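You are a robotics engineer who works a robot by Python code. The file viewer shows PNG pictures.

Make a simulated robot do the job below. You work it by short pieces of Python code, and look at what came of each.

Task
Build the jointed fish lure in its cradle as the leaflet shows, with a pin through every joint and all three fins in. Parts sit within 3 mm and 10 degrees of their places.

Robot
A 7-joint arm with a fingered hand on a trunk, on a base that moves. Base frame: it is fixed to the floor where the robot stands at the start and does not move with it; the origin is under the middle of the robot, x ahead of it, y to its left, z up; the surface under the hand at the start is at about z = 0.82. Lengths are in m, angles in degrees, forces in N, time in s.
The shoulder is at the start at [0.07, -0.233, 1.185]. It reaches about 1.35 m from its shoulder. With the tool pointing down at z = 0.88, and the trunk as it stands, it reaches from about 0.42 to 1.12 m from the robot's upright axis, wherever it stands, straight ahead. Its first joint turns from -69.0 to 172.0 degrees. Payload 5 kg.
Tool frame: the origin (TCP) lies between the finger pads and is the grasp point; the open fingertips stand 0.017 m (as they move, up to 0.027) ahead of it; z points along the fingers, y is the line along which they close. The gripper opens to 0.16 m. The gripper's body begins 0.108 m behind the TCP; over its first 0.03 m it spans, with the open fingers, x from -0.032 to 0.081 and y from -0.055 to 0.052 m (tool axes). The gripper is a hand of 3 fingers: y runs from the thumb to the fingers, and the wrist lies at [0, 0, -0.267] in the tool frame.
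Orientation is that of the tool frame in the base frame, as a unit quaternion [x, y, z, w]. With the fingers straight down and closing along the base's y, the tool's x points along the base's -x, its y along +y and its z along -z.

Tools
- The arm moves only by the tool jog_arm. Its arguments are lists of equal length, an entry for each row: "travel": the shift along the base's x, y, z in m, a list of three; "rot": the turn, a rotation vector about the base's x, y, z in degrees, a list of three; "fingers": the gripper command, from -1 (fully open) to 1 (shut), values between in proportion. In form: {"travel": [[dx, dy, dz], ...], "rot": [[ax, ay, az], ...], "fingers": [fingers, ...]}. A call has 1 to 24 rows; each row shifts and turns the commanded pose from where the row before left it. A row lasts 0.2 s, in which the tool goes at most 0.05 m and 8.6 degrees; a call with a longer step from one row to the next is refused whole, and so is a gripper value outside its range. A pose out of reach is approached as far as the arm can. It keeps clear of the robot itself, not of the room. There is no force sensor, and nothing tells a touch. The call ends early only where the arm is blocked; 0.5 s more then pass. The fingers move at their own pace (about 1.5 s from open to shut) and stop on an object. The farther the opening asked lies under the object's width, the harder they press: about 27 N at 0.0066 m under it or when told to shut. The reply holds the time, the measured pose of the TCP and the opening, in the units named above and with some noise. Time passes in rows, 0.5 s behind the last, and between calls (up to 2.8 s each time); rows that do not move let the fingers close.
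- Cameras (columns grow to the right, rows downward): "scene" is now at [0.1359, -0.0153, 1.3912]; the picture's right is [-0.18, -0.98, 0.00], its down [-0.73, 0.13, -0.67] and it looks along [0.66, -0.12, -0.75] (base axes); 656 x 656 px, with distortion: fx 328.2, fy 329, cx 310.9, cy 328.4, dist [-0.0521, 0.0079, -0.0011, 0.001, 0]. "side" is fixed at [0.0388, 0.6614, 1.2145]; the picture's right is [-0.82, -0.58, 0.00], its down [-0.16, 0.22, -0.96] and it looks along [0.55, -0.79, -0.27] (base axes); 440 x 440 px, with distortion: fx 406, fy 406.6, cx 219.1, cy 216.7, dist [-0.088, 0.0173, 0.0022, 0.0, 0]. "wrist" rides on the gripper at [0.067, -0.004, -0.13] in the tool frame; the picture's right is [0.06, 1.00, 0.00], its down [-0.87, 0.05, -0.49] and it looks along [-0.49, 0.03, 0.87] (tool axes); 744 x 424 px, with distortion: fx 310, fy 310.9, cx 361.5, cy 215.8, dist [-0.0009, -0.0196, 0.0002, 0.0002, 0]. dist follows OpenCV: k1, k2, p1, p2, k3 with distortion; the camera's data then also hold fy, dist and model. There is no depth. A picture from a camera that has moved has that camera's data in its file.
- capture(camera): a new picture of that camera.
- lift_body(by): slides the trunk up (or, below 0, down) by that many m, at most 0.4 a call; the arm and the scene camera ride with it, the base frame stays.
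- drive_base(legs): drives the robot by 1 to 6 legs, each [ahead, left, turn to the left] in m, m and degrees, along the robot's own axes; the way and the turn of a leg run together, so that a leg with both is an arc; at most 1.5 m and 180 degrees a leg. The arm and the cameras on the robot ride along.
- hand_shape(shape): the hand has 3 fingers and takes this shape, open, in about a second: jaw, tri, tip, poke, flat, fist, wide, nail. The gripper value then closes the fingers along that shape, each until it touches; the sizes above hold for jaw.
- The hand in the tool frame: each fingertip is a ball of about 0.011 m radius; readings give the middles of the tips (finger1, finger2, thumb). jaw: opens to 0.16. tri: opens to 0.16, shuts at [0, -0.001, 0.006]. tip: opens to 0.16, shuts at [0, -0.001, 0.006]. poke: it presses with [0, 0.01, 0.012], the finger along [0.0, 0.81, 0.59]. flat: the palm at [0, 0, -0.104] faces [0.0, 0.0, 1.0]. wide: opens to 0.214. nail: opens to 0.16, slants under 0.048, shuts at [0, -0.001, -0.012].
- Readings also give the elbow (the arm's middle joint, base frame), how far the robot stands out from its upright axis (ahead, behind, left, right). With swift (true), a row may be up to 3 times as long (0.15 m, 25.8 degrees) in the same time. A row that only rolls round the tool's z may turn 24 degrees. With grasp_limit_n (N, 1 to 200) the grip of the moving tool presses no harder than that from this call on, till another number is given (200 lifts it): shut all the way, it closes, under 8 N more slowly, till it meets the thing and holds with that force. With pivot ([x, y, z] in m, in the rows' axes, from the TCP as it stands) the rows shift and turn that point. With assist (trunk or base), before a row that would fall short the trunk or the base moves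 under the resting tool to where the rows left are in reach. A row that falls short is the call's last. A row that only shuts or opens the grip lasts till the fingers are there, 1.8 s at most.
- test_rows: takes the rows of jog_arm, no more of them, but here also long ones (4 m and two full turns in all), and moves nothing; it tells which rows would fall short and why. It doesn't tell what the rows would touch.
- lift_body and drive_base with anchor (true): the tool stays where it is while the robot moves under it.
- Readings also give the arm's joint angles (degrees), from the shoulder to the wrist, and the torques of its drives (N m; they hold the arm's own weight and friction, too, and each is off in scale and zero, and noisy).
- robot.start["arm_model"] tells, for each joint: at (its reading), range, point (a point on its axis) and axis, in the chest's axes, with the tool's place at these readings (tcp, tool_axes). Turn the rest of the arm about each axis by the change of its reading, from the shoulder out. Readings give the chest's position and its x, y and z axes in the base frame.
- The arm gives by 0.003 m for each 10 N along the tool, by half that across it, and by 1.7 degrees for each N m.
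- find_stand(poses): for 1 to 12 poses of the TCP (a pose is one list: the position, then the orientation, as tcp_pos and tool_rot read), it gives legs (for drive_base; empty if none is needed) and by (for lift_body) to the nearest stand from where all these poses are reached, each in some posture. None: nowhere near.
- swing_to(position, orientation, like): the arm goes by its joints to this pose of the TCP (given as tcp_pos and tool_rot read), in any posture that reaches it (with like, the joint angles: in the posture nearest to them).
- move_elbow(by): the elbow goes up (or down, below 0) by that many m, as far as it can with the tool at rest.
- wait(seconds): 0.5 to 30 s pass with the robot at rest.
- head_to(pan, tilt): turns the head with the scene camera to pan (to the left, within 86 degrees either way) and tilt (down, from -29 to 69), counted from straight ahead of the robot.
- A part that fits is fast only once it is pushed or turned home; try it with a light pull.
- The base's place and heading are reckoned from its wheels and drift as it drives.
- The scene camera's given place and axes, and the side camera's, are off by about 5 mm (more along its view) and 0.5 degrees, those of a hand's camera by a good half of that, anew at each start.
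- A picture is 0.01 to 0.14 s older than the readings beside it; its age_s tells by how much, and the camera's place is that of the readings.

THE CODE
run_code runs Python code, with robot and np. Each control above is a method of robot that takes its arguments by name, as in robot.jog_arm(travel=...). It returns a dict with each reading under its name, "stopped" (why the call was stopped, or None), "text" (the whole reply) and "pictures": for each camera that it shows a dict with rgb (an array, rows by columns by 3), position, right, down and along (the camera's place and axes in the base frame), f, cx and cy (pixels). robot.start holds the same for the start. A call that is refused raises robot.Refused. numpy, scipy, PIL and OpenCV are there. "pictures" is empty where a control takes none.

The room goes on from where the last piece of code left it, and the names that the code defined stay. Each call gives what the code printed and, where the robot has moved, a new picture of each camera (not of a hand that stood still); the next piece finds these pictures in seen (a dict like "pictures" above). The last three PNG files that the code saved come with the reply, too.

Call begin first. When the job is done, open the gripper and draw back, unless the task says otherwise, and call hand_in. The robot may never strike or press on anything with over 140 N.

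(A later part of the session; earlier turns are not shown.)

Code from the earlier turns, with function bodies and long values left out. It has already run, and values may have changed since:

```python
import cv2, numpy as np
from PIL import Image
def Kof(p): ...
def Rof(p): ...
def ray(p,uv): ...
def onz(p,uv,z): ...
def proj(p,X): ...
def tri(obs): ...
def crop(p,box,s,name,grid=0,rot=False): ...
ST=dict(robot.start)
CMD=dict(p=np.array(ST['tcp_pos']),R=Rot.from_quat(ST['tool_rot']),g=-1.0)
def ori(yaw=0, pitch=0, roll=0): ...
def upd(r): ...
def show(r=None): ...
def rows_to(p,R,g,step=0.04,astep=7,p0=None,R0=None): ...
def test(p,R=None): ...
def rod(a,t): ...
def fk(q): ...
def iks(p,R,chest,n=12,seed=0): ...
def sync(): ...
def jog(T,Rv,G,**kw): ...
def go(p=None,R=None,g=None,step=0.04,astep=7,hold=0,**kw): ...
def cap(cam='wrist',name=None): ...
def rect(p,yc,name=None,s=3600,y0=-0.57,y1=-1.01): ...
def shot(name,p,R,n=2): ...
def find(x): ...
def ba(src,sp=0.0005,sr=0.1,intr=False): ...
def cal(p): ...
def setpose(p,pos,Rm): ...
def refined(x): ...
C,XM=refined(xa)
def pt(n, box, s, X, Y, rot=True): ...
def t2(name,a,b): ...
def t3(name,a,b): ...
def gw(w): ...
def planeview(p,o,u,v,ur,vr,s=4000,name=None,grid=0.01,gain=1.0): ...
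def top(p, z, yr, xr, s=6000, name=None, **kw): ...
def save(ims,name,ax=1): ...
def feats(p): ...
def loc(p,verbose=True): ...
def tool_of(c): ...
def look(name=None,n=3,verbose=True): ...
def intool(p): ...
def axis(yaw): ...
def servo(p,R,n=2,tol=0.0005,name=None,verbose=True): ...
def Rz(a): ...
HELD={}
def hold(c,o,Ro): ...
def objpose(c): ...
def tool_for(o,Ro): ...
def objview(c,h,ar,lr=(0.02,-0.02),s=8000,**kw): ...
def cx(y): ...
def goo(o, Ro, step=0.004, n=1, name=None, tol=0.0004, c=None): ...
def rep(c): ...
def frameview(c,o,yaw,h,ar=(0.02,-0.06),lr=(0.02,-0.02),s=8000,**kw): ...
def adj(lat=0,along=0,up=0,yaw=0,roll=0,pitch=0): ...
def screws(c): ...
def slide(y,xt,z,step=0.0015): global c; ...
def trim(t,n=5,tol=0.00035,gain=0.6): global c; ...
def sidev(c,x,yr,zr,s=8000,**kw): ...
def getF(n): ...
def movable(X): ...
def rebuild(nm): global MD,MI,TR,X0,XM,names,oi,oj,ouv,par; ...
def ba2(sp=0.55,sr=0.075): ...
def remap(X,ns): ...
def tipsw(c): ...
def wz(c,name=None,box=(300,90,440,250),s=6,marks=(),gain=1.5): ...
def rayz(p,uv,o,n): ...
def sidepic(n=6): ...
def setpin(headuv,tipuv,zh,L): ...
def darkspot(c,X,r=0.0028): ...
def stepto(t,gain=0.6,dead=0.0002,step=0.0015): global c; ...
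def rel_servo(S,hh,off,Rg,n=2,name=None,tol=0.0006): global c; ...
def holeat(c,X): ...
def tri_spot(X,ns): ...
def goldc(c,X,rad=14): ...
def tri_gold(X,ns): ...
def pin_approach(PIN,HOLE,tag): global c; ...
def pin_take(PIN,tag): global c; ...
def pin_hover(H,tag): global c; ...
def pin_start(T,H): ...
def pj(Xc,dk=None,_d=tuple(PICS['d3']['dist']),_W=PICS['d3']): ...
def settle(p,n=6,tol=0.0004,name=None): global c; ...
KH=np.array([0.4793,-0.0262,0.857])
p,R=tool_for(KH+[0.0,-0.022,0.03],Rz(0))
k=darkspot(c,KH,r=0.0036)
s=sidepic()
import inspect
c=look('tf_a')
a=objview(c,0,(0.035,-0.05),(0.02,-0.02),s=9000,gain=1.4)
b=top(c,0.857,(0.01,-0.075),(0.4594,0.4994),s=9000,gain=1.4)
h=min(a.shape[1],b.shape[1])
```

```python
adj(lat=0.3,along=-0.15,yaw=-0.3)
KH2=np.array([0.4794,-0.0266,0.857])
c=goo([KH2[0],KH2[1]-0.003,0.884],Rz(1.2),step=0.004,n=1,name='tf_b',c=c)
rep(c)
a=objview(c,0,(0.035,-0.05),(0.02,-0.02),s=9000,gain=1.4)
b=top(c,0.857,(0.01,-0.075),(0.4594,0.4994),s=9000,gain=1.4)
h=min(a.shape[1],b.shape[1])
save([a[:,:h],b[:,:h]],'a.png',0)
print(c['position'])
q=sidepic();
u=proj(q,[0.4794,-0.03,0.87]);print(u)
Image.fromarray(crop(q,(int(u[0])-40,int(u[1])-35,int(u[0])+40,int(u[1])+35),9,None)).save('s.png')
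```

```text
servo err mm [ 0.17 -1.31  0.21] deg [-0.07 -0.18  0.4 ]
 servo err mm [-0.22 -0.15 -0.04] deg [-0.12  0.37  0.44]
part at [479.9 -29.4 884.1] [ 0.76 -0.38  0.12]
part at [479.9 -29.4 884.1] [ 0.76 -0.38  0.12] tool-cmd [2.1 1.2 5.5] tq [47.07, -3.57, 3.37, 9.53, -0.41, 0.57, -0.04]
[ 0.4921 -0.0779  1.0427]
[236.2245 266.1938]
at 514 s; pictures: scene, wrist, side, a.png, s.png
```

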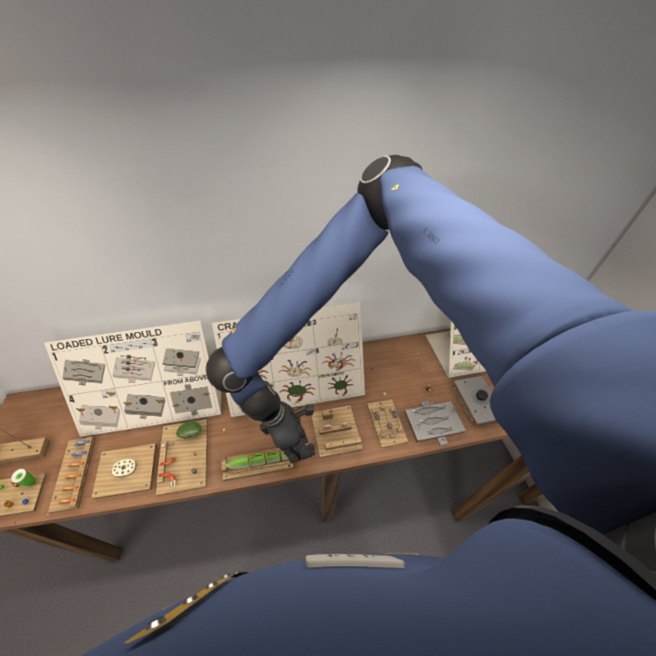

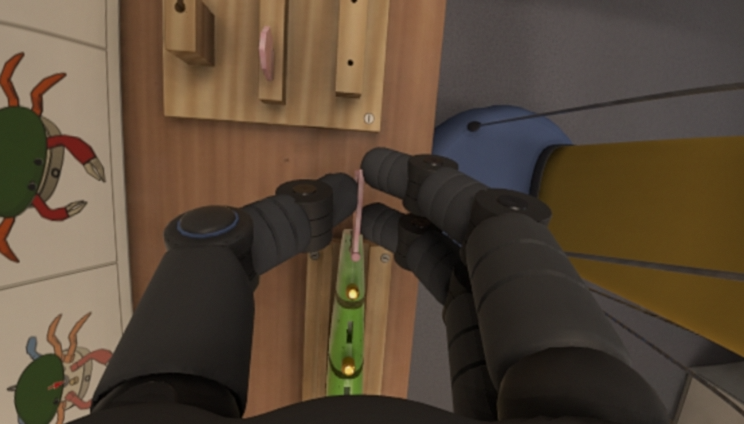

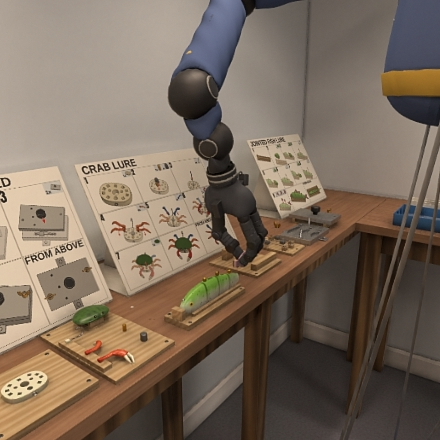

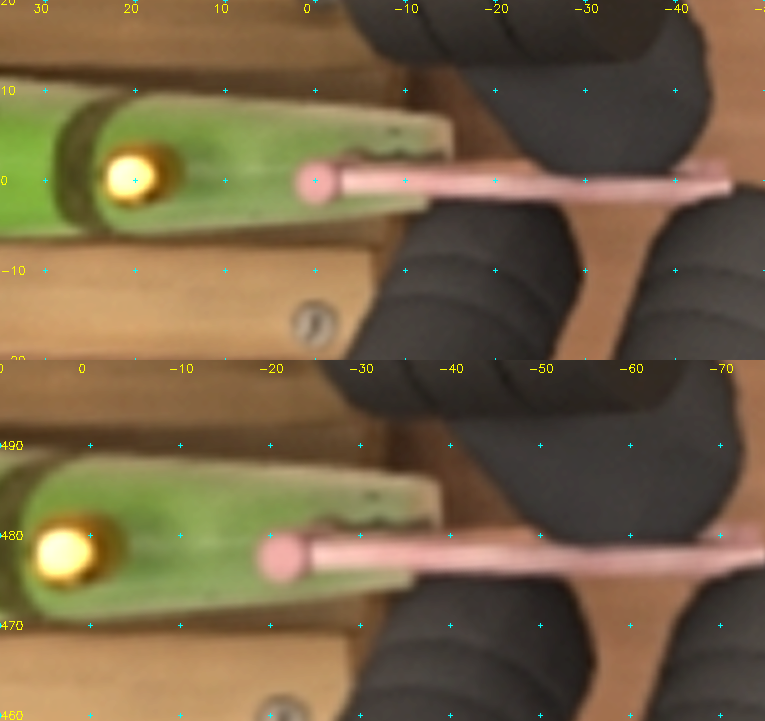

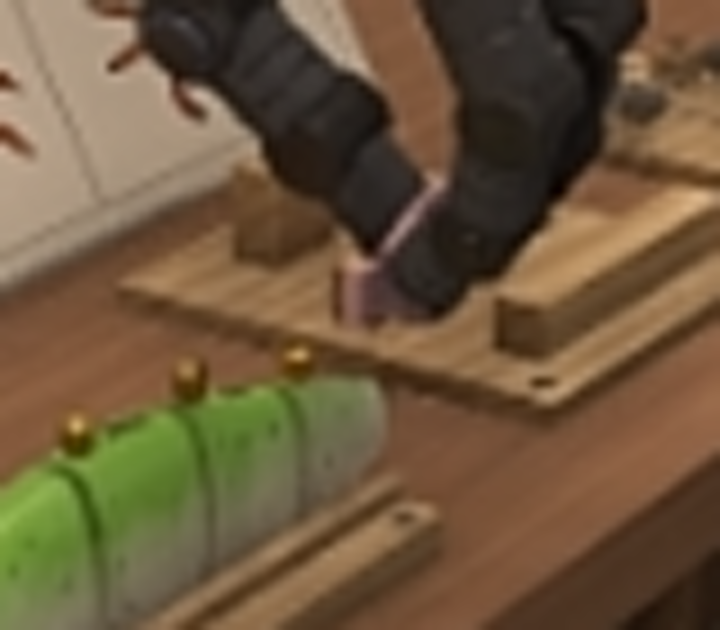

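```python
def tv(c,name='a.png'):
    a=objview(c,0,(0.030,-0.030),(0.012,-0.012),s=14000,gain=1.4,grid=0.005)
    b=top(c,0.857,(0.004,-0.056),(0.4674,0.4914),s=14000,gain=1.4,grid=0.005)
    h=min(a.shape[1],b.shape[1])
    save([a[:,:h],b[:,:h]],name,0)
stepto([0.4794,-0.0266,0.880],gain=0.8)
stepto([0.4794,-0.0266,0.8785],gain=0.6)
stepto([0.4794,-0.0266,0.8775],gain=0.6)
tv(c)
q=sidepic();
Image.fromarray(crop(q,(int(u[0])-40,int(u[1])-35,int(u[0])+40,int(u[1])+35),9,None)).save('s.png')
```

```text
part at [478.3 -28.1 879.8] [ 0.75 -0.4   0.03] tool-cmd [1.  0.3 5.3] tq [46.34, -5.04, 3.16, 9.58, -0.35, 0.72, -0.19]
part at [478.8 -26.3 879.6] [ 0.73 -0.38  0.03] tool-cmd [0.7 1.1 6.4] tq [47.51, -3.17, 2.55, 9.82, -0.56, 0.63, -0.03]
part at [479.3 -27.1 877.4] [ 0.76 -0.28  0.03] tool-cmd [1.  0.6 6.4] tq [47.2, -3.37, 3.45, 9.23, -0.27, 0.63, -0.19]
at 516 s; pictures: scene, wrist, side, a.png, s.png
```

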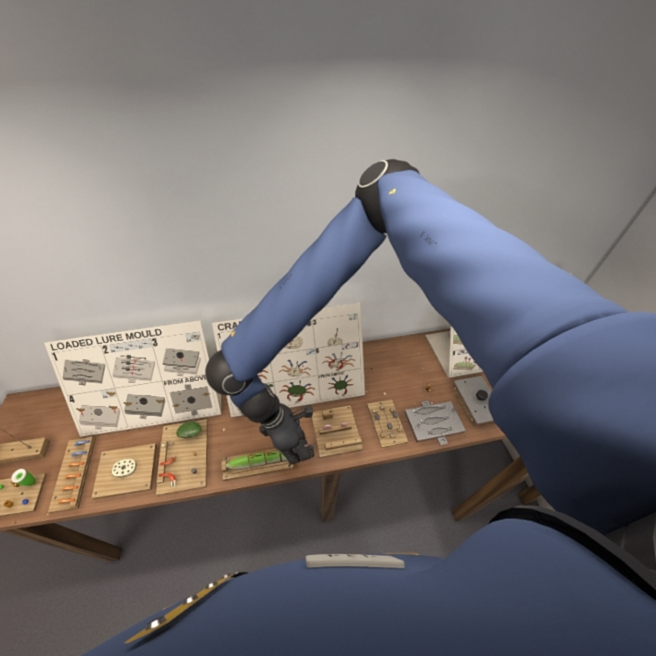

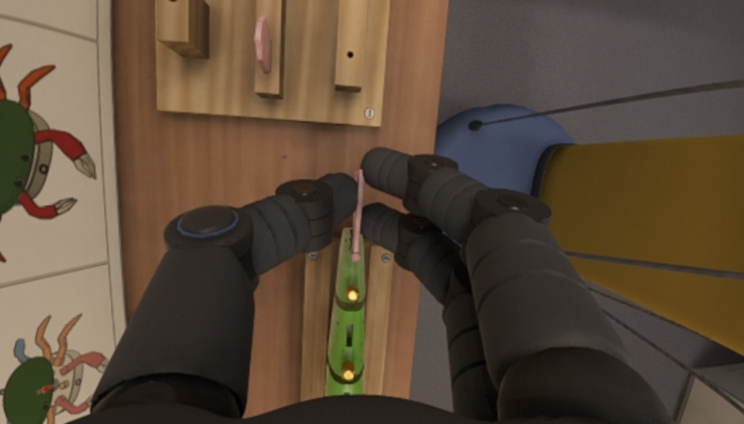

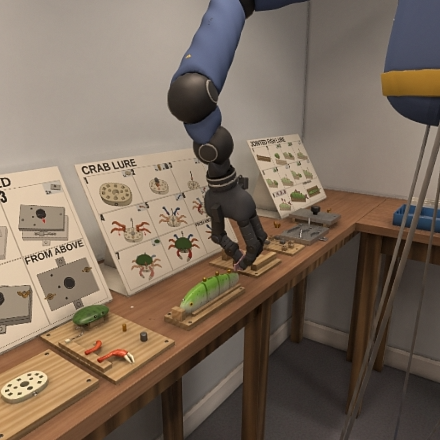

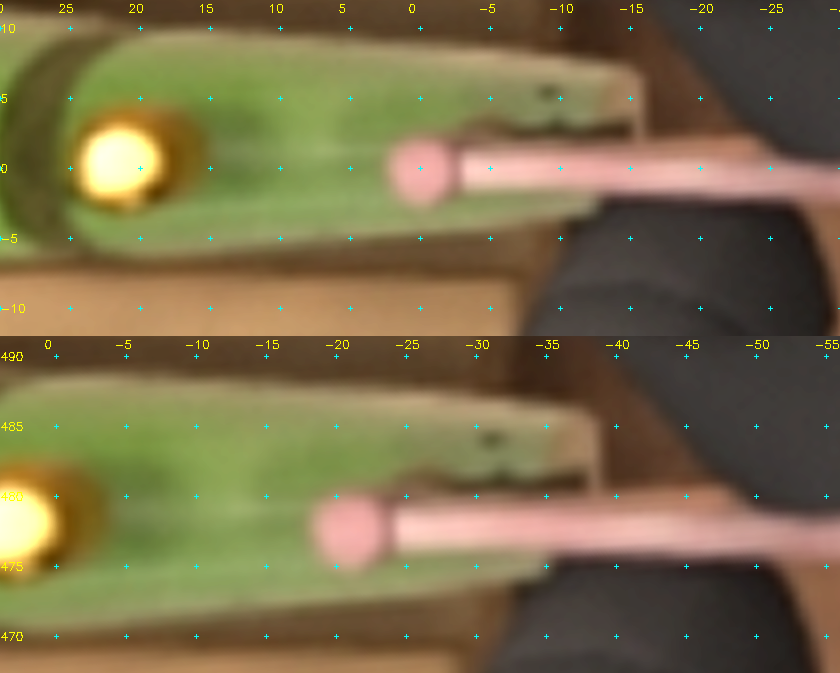

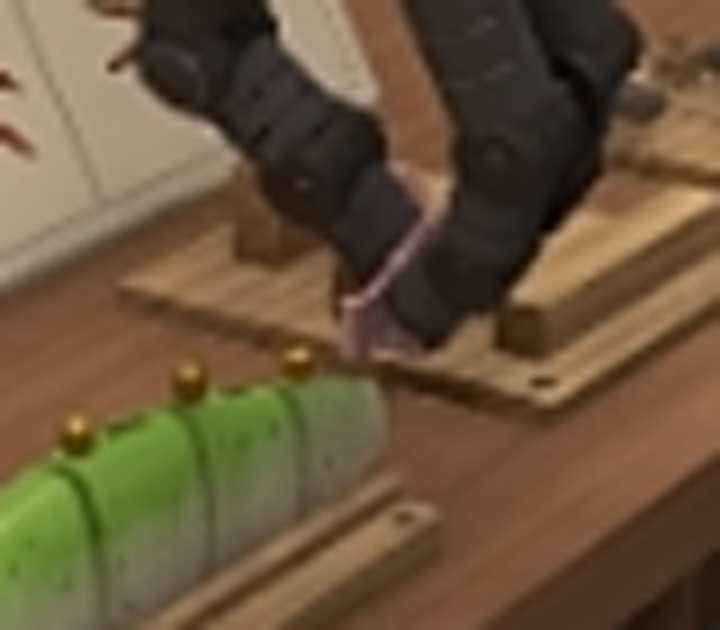

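```python
for z in [0.876,0.8745,0.873,0.8715,0.870]:
    stepto([0.4795,-0.0266,z],gain=0.6)
    if ST['joint torques'][0]<43.5: print('contact?');break
tv(c)
q=sidepic();
Image.fromarray(crop(q,(int(u[0])-40,int(u[1])-35,int(u[0])+40,int(u[1])+35),9,None)).save('s.png')
```

```text
part at [479.5 -26.8 875.7] [ 0.76 -0.45  0.05] tool-cmd [1.1 0.5 6. ] tq [45.69, -4.51, 2.07, 9.17, -0.47, 0.67, -0.2]
part at [478.9 -26.1 874. ] [ 0.76 -0.39  0.05] tool-cmd [0.5 1.1 5.5] tq [47.93, -4.61, 3.08, 10.08, -0.37, 0.67, -0.16]
part at [479.5 -26.8 872.4] [ 0.75 -0.34  0.05] tool-cmd [0.8 0.7 4.8] tq [47.38, -4.6, 2.19, 8.75, -0.42, 0.71, -0.04]
part at [479.4 -27.5 871.1] [ 0.74 -0.38  0.09] tool-cmd [ 0.6 -0.2  4.5] tq [48.32, -4.05, 2.67, 10.91, -0.27, 0.58, -0.14]
part at [479.9 -26.2 871. ] [ 0.75 -0.4   0.05] tool-cmd [1.2 0.6 5.5] tq [47.75, -3.89, 4.13, 10.53, -0.42, 0.6, 0.0]
at 519 s; pictures: scene, wrist, side, a.png, s.png
```

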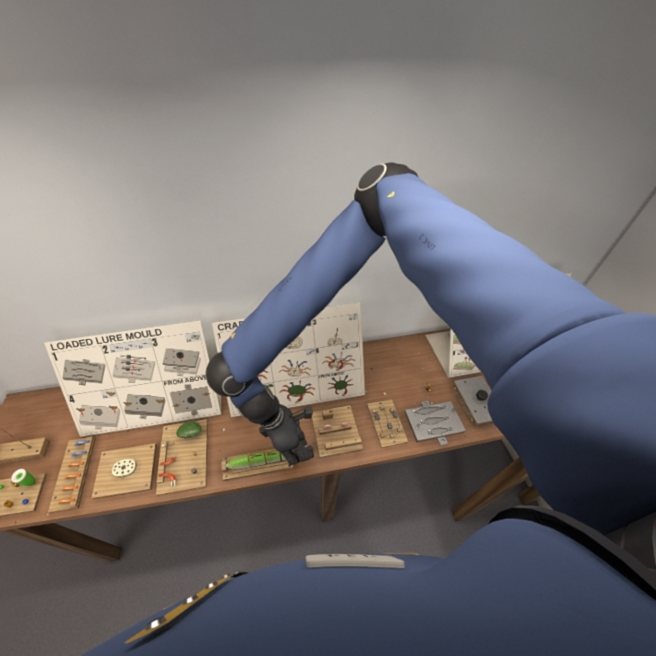

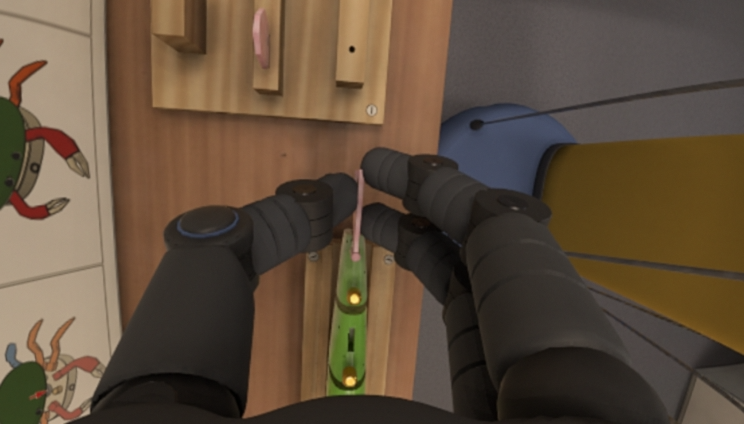

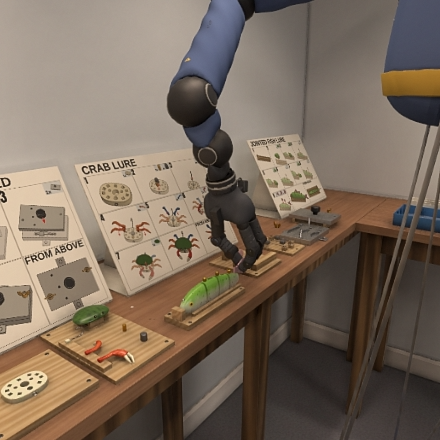

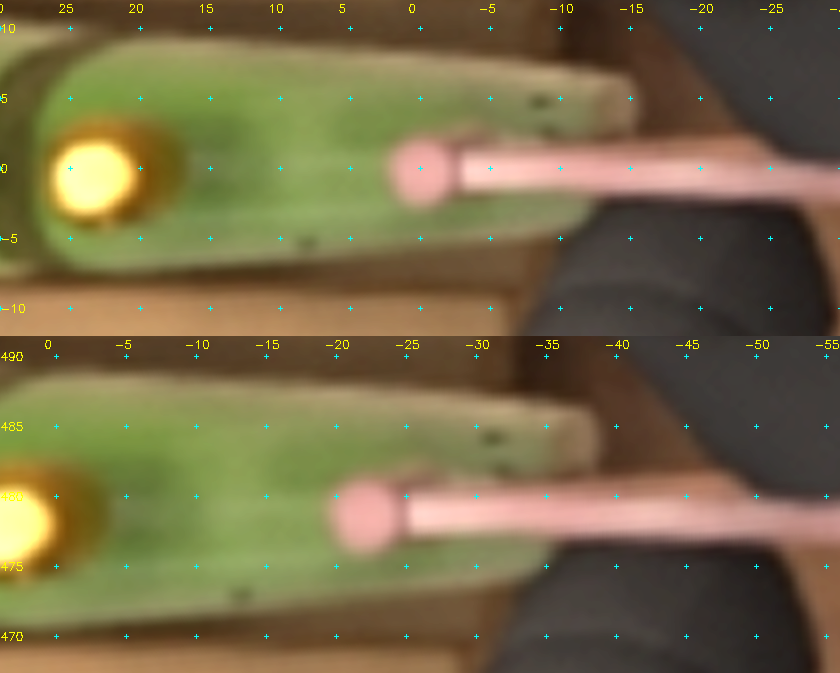

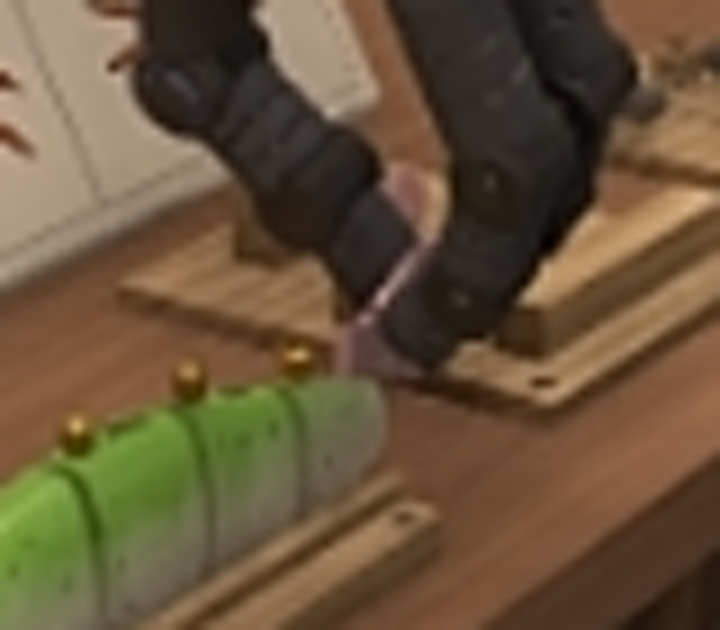

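```python
for z in [0.8695,0.868,0.8665,0.865]:
    stepto([0.4795,-0.0265,z],gain=0.5)
    if ST['joint torques'][0]<43.5: print('contact?');break
tv(c)
q=sidepic();
Image.fromarray(crop(q,(int(u[0])-40,int(u[1])-35,int(u[0])+40,int(u[1])+35),9,None)).save('s.png')
print(tipsw(c))
```

```text
part at [480.  -26.1 868.8] [ 0.73 -0.35  0.04] tool-cmd [1.5 0.9 4.8] tq [47.67, -4.85, 4.66, 9.89, -0.48, 0.61, -0.13]
part at [479.  -26.8 867.6] [ 0.76 -0.41  0.04] tool-cmd [0.7 0.4 4.3] tq [47.34, -3.92, 2.34, 9.69, -0.61, 0.64, -0.04]
part at [479.1 -26.4 866.7] [ 0.72 -0.36 -0.  ] tool-cmd [0.5 0.6 4.6] tq [48.32, -4.85, 2.24, 9.82, -0.52, 0.74, -0.07]
part at [479.6 -25.8 865.6] [ 0.71 -0.48  0.01] tool-cmd [0.8 1.2 5.2] tq [48.41, -4.72, 2.77, 9.86, -0.3, 0.68, 0.01]
[[ 0.4696 -0.0731  0.8723]
 [ 0.4694 -0.0438  0.862 ]
 [ 0.4897 -0.0578  0.8679]]
at 522 s; pictures: scene, wrist, side, a.png, s.png
```

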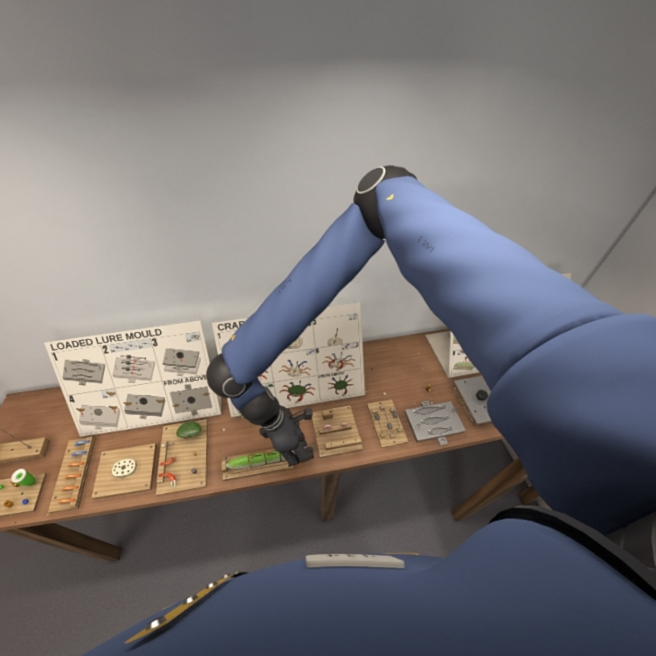

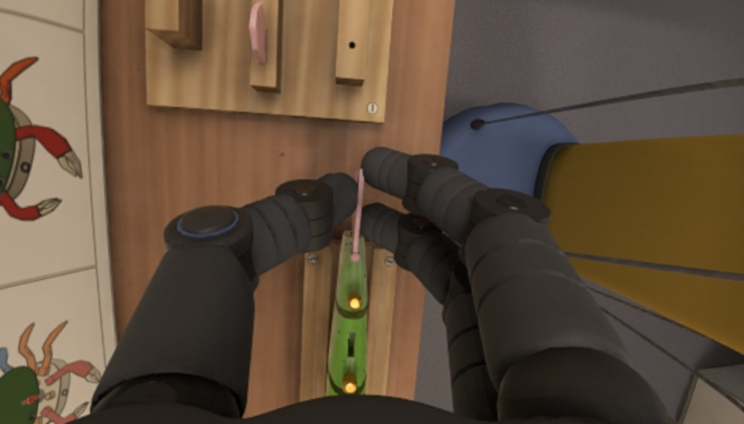

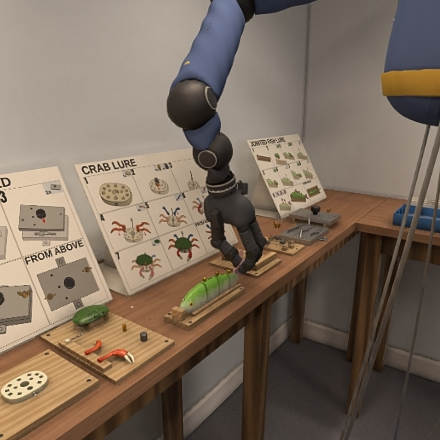

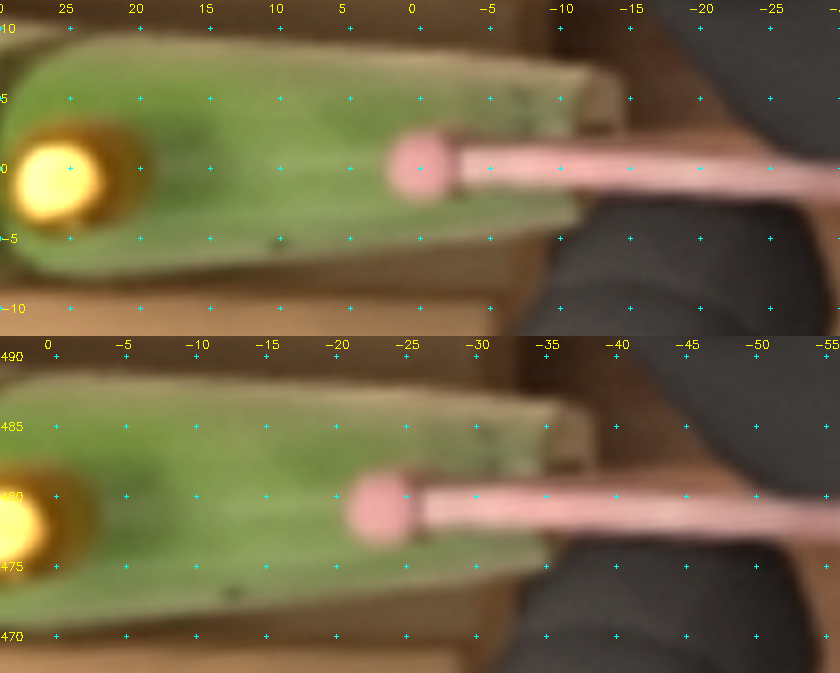

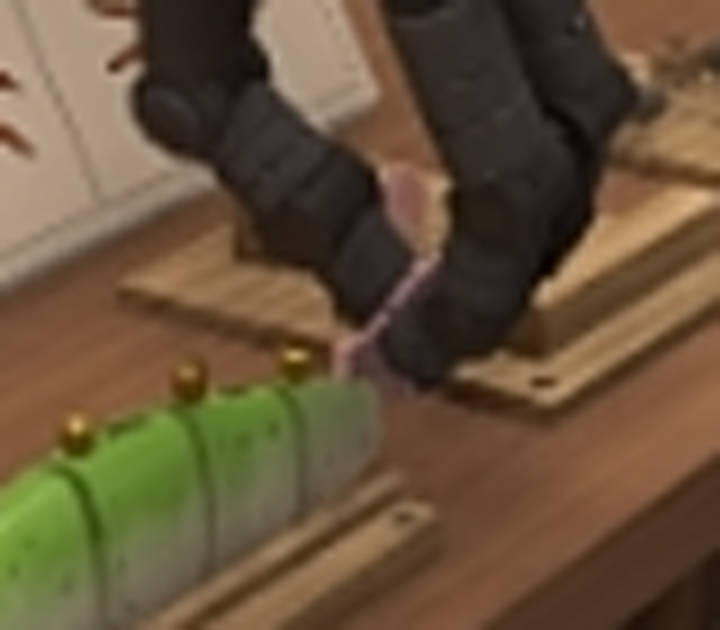

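```python
for z in [0.864,0.8625,0.861]:
    stepto([0.4795,-0.0268,z],gain=0.5)
    if ST['joint torques'][0]<44: print('contact?');break
tv(c)
q=sidepic();
Image.fromarray(crop(q,(int(u[0])-40,int(u[1])-35,int(u[0])+40,int(u[1])+35),9,None)).save('s.png')
print(tipsw(c))
```

```text
part at [479.6 -26.8 864.6] [ 0.72 -0.41 -0.  ] tool-cmd [0.8 0.7 5.8] tq [47.47, -3.04, 2.69, 8.45, -0.47, 0.51, -0.05]
part at [479.2 -27.3 862.1] [ 0.76 -0.42  0.06] tool-cmd [0.5 0.3 5.4] tq [46.95, -4.73, 3.43, 9.47, -0.47, 0.59, 0.11]
part at [479.6 -26.6 860.6] [ 0.75 -0.29  0.11] tool-cmd [0.7 0.7 5. ] tq [47.93, -4.91, 2.64, 9.2, -0.41, 0.9, 0.16]
[[ 0.4697 -0.0739  0.8673]
 [ 0.4694 -0.0445  0.857 ]
 [ 0.4898 -0.0585  0.8628]]
at 524 s; pictures: scene, wrist, side, a.png, s.png
```

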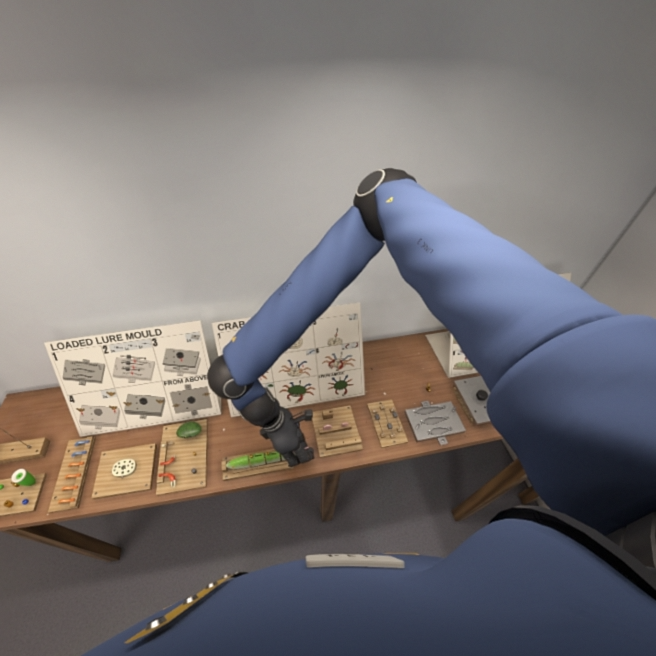

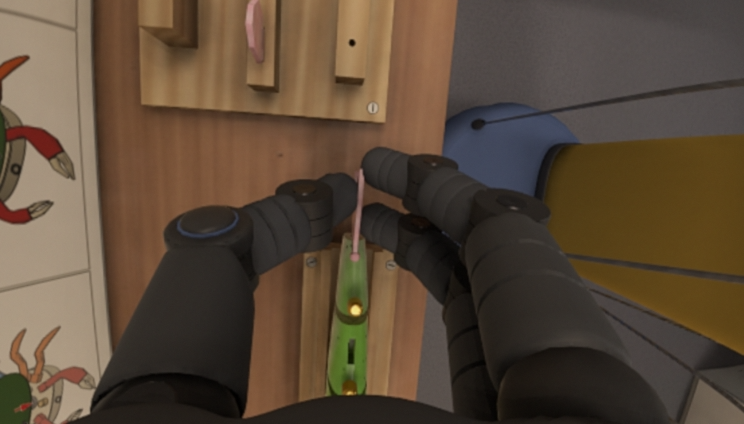

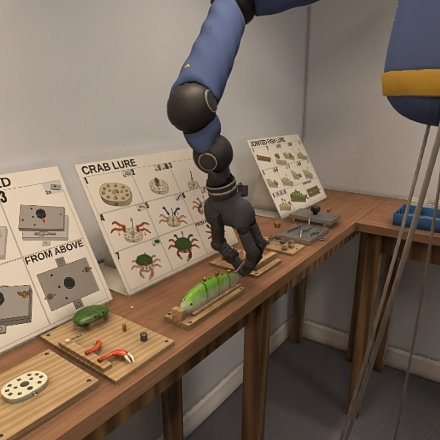

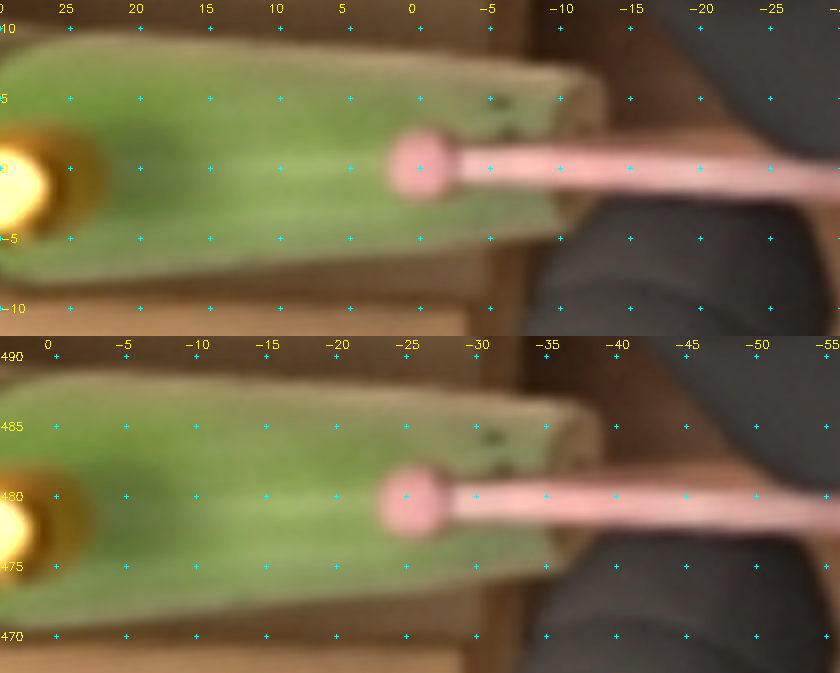

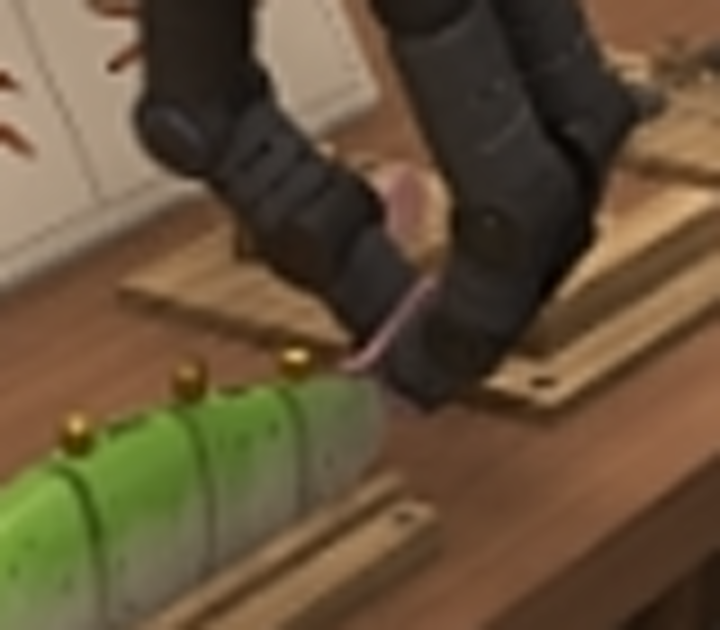

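```python
for z in [0.859,0.8575,0.856]:
    stepto([0.4797,-0.0268,z],gain=0.5)
    if ST['joint torques'][0]<44: print('contact?');break
tv(c)
q=sidepic();
Image.fromarray(crop(q,(int(u[0])-40,int(u[1])-35,int(u[0])+40,int(u[1])+35),9,None)).save('s.png')
print(tipsw(c))
```

```text
part at [479.5 -27.5 859.3] [ 0.78 -0.39  0.1 ] tool-cmd [ 0.6 -0.1  5.3] tq [48.43, -3.14, 2.84, 9.91, -0.3, 0.54, -0.03]
part at [478.6 -26.9 858.2] [ 0.74 -0.41  0.05] tool-cmd [-0.3  0.2  6. ] tq [47.69, -4.52, 3.09, 10.27, -0.29, 0.59, -0.01]
part at [480.1 -26.7 855.5] [ 0.76 -0.37  0.04] tool-cmd [0.7 0.4 5.5] tq [47.37, -4.12, 3.53, 9.91, -0.45, 0.72, -0.15]
[[ 0.4702 -0.074   0.8621]
 [ 0.47   -0.0446  0.8519]
 [ 0.4903 -0.0586  0.8577]]
at 526 s; pictures: scene, wrist, side, a.png, s.png
```

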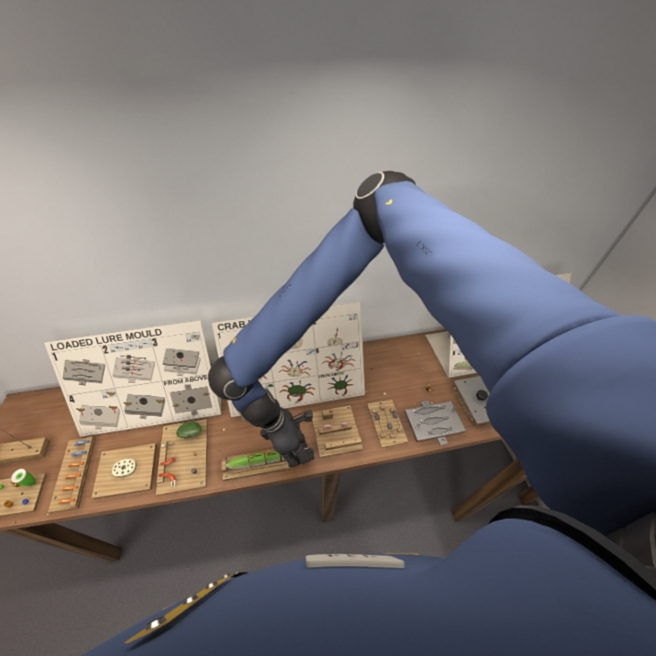

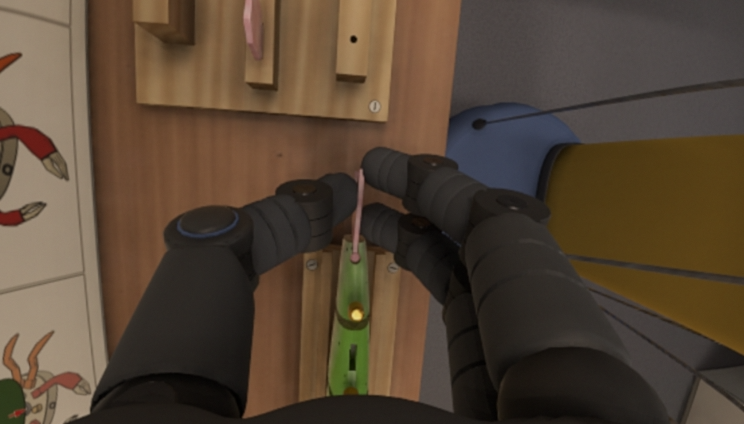

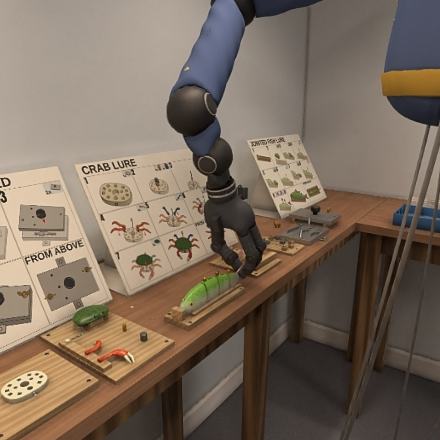

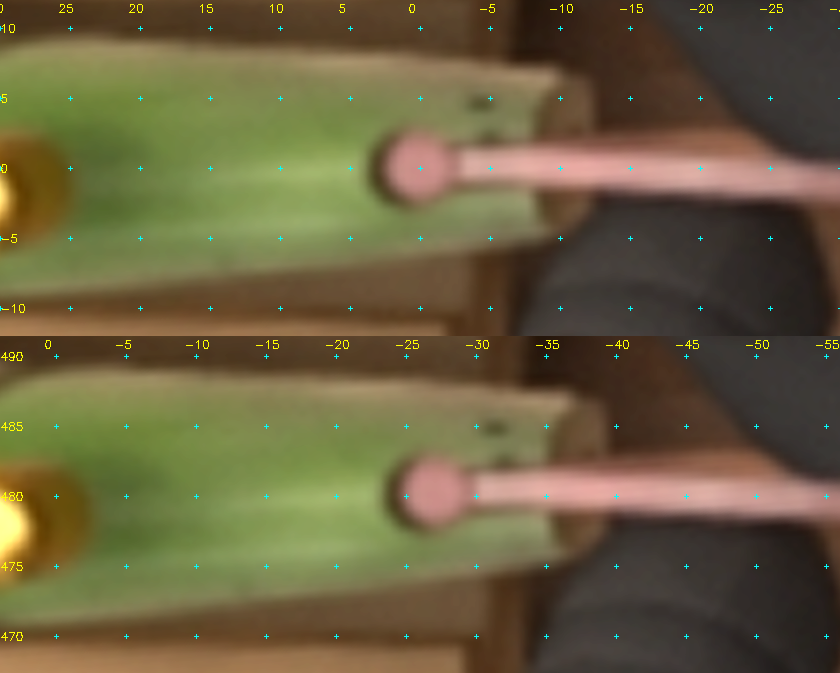

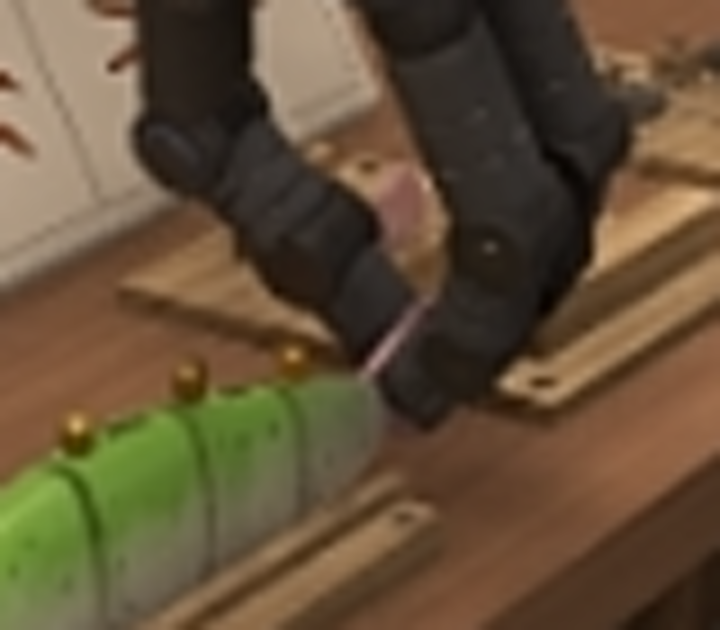

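```python
def beadpos(c):
    s=14000;im=objview(c,0,(0.006,-0.006),(0.006,-0.006),s=s,grid=0).astype(float)
    w=np.clip(im[...,0]-im[...,1]-12,0,20)
    yy,xx=np.mgrid[:w.shape[0],:w.shape[1]];al=0.006-xx/s;la=0.006-yy/s
    prof=(w*(np.abs(la)<0.001)).sum(0);k=np.argmax(prof>0.5*prof.max())
    return round((0.006-k/s)*1000,2)
print(beadpos(c))
ims=[]
for z in [0.8545,0.8535]:
    stepto([0.4797,-0.0268,z],gain=0.4);print(beadpos(c))
    ims.append(objview(c,0,(0.012,-0.055),(0.008,-0.008),s=14000,gain=1.4,grid=0.005))
    if ST['joint torques'][0]<44: print('contact?');break
save(ims,'a.png',0)
q=sidepic();
Image.fromarray(crop(q,(int(u[0])-40,int(u[1])-35,int(u[0])+40,int(u[1])+35),9,None)).save('s.png')
print(tipsw(c))
```

```text
2.5
part at [480.4 -26.2 855.4] [ 0.75 -0.39  0.04] tool-cmd [1.2 0.8 6.4] tq [47.18, -5.14, 2.04, 9.8, -0.36, 0.89, -0.05]
2.5
part at [480.8 -25.8 852.5] [ 0.77 -0.39  0.13] tool-cmd [1.8 1.5 5.3] tq [47.78, -3.89, 2.52, 9.15, -0.47, 0.59, 0.08]
2.14
[[ 0.4709 -0.0731  0.8591]
 [ 0.4706 -0.0438  0.8489]
 [ 0.491  -0.0577  0.8546]]
at 528 s; pictures: scene, wrist, side, a.png, s.png
```

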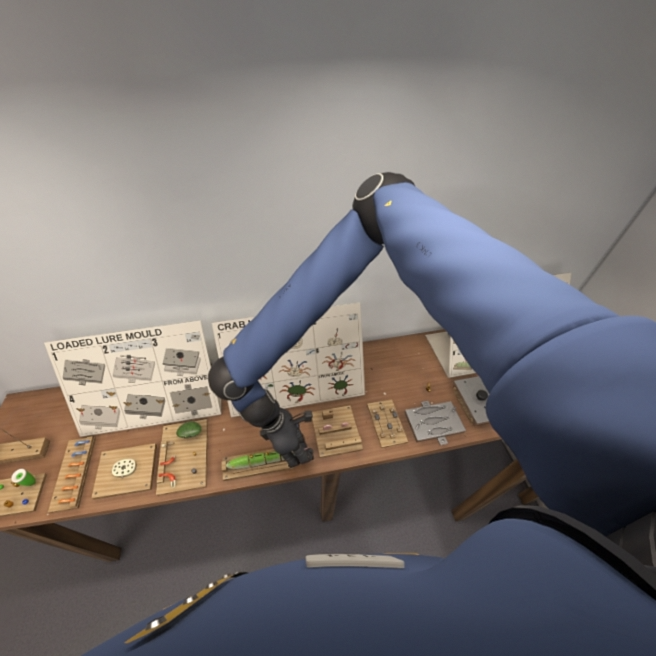

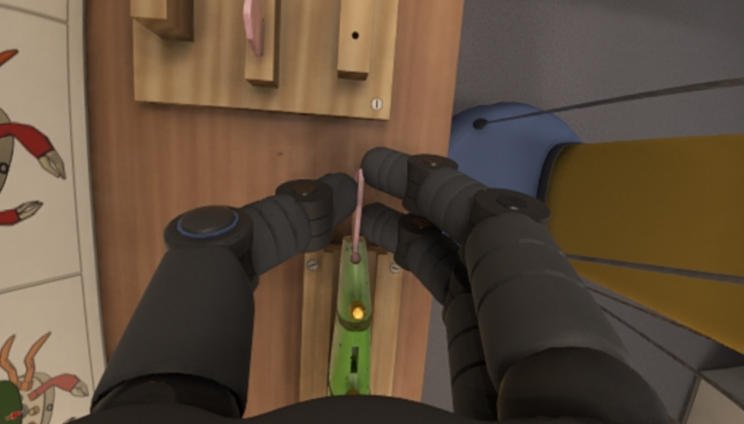

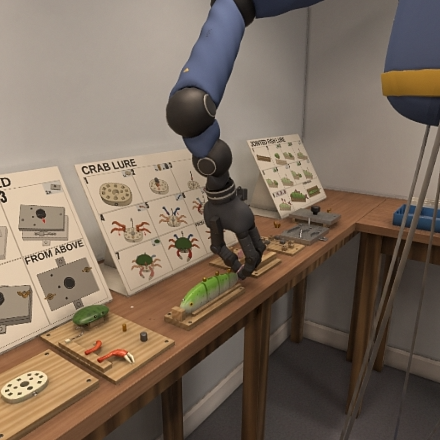

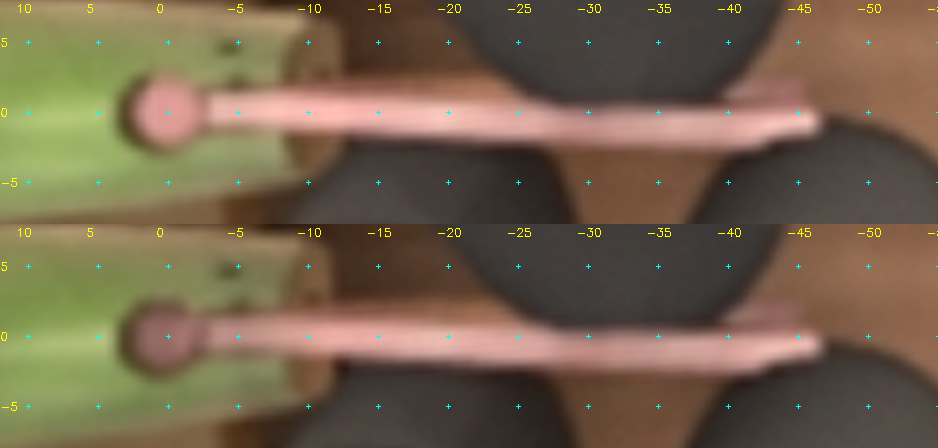

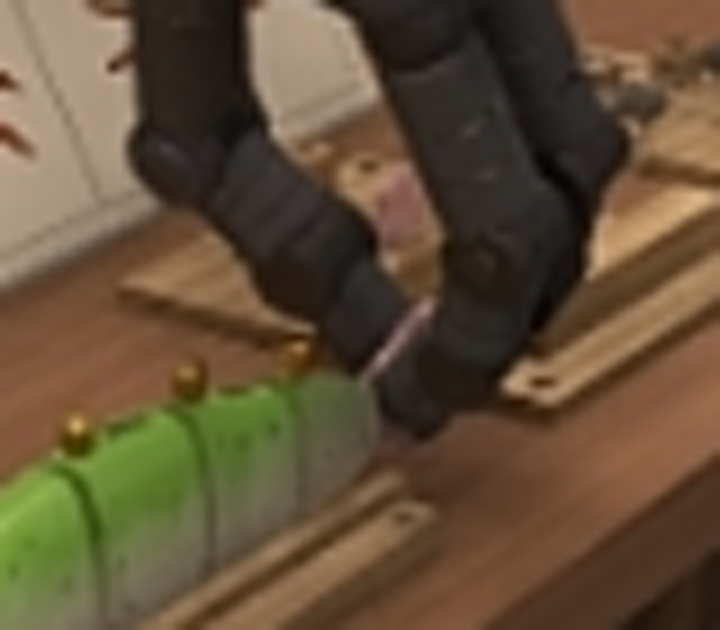

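```python
stepto([0.4798,-0.0266,0.8542],gain=0.6)
q=sidepic();s1=crop(q,(int(u[0])-40,int(u[1])-35,int(u[0])+40,int(u[1])+35),7,None)
go(g=gw(0.008),hold=3)
go(g=gw(0.022),hold=3)
c=look('tf_c');print(tipsw(c))
tv(c)
q=sidepic();s2=crop(q,(int(u[0])-40,int(u[1])-35,int(u[0])+40,int(u[1])+35),7,None)
save([s1,s2],'s.png')
```

```text
part at [480.7 -26.4 853.8] [ 0.75 -0.41  0.04] tool-cmd [2.3 1.4 4.9] tq [46.49, -4.05, 3.74, 9.46, -0.46, 0.81, 0.01]
loc n 81 inl 55 sd [0.22 0.2  0.2 ] tool [ 0.4805 -0.0571  0.8614] ypr [ 91.45 -20.11   3.51] -cmd mm [2.3 1.4 4.7]
[[ 0.4593 -0.0737  0.8613]
 [ 0.4582 -0.0451  0.8503]
 [ 0.5027 -0.0587  0.8558]]
at 531 s; pictures: scene, wrist, side, a.png, s.png
```

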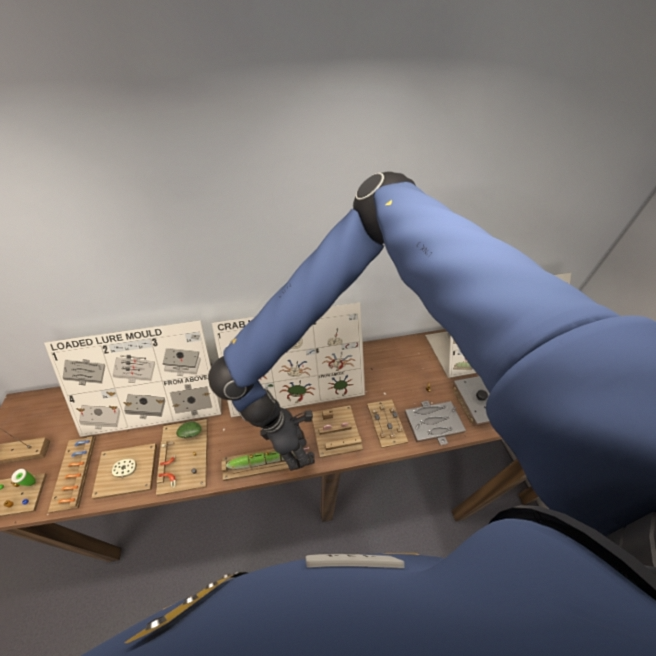

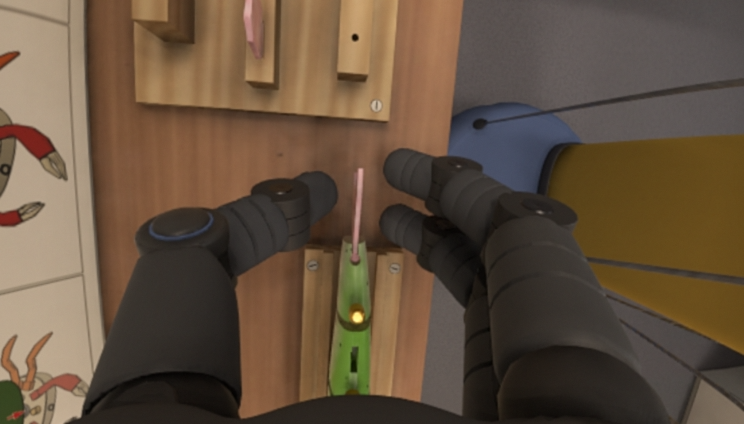

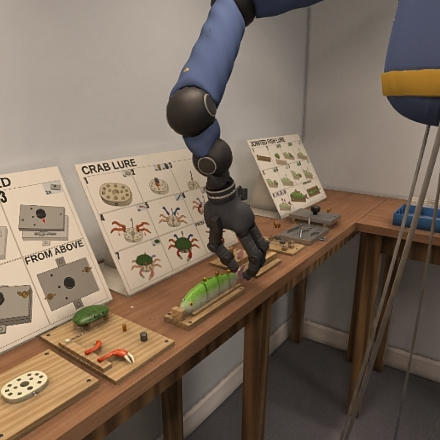

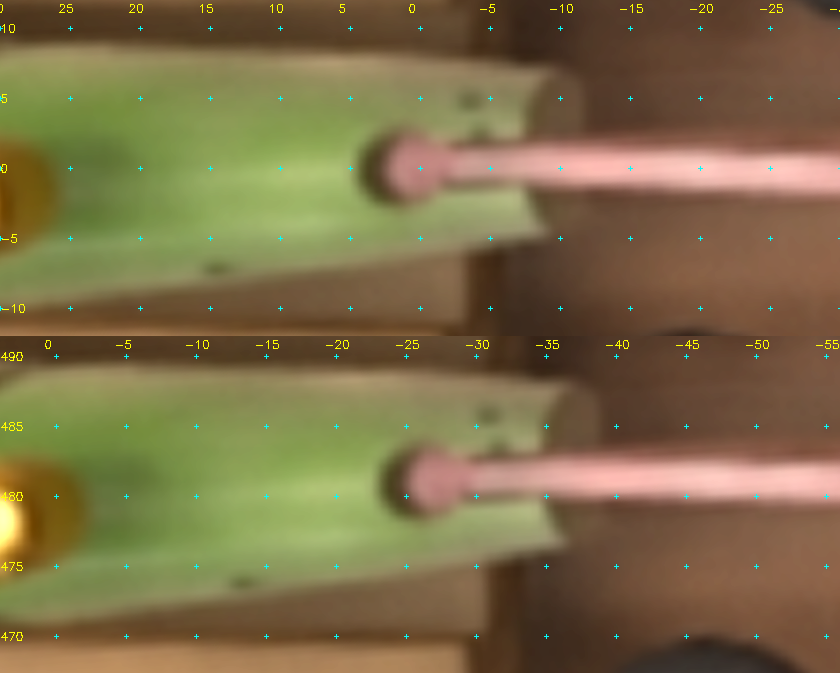

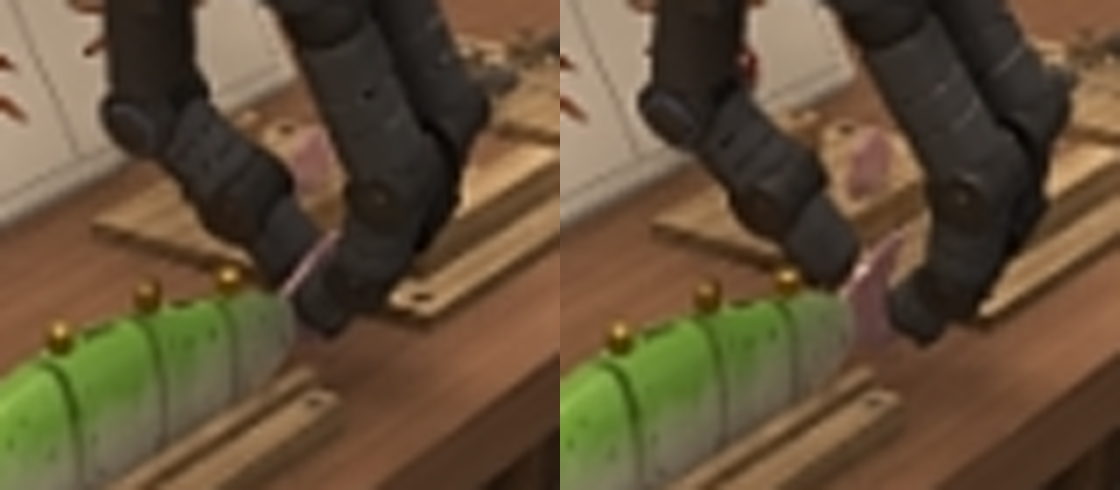

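```python
go(CMD['p']+[0,0,0.055],step=0.01,hold=1)
go([0.477,-0.03,0.925],ori(90,-20),g=gw(0.06),step=0.02,hold=3)
c=look('tf_d',n=4);print(c['position'])
a=top(c,0.857,(0.02,-0.085),(0.4594,0.4994),s=9000,gain=1.3,grid=0.005)
b=top(c,0.870,(0.05,-0.055),(0.4594,0.4994),s=9000,gain=1.3,grid=0.005)
h=min(a.shape[1],b.shape[1])
save([a[:,:h],b[:,:h]],'a.png',0)
```

```text
loc n 105 inl 79 sd [0.23 0.21 0.17] tool [ 0.4763 -0.0288  0.9308] ypr [ 89.77 -19.86  -0.3 ] -cmd mm [-0.7  1.2  5.8]
[ 0.4791 -0.0472  1.0821]
at 534 s; pictures: scene, wrist, side, a.png
```

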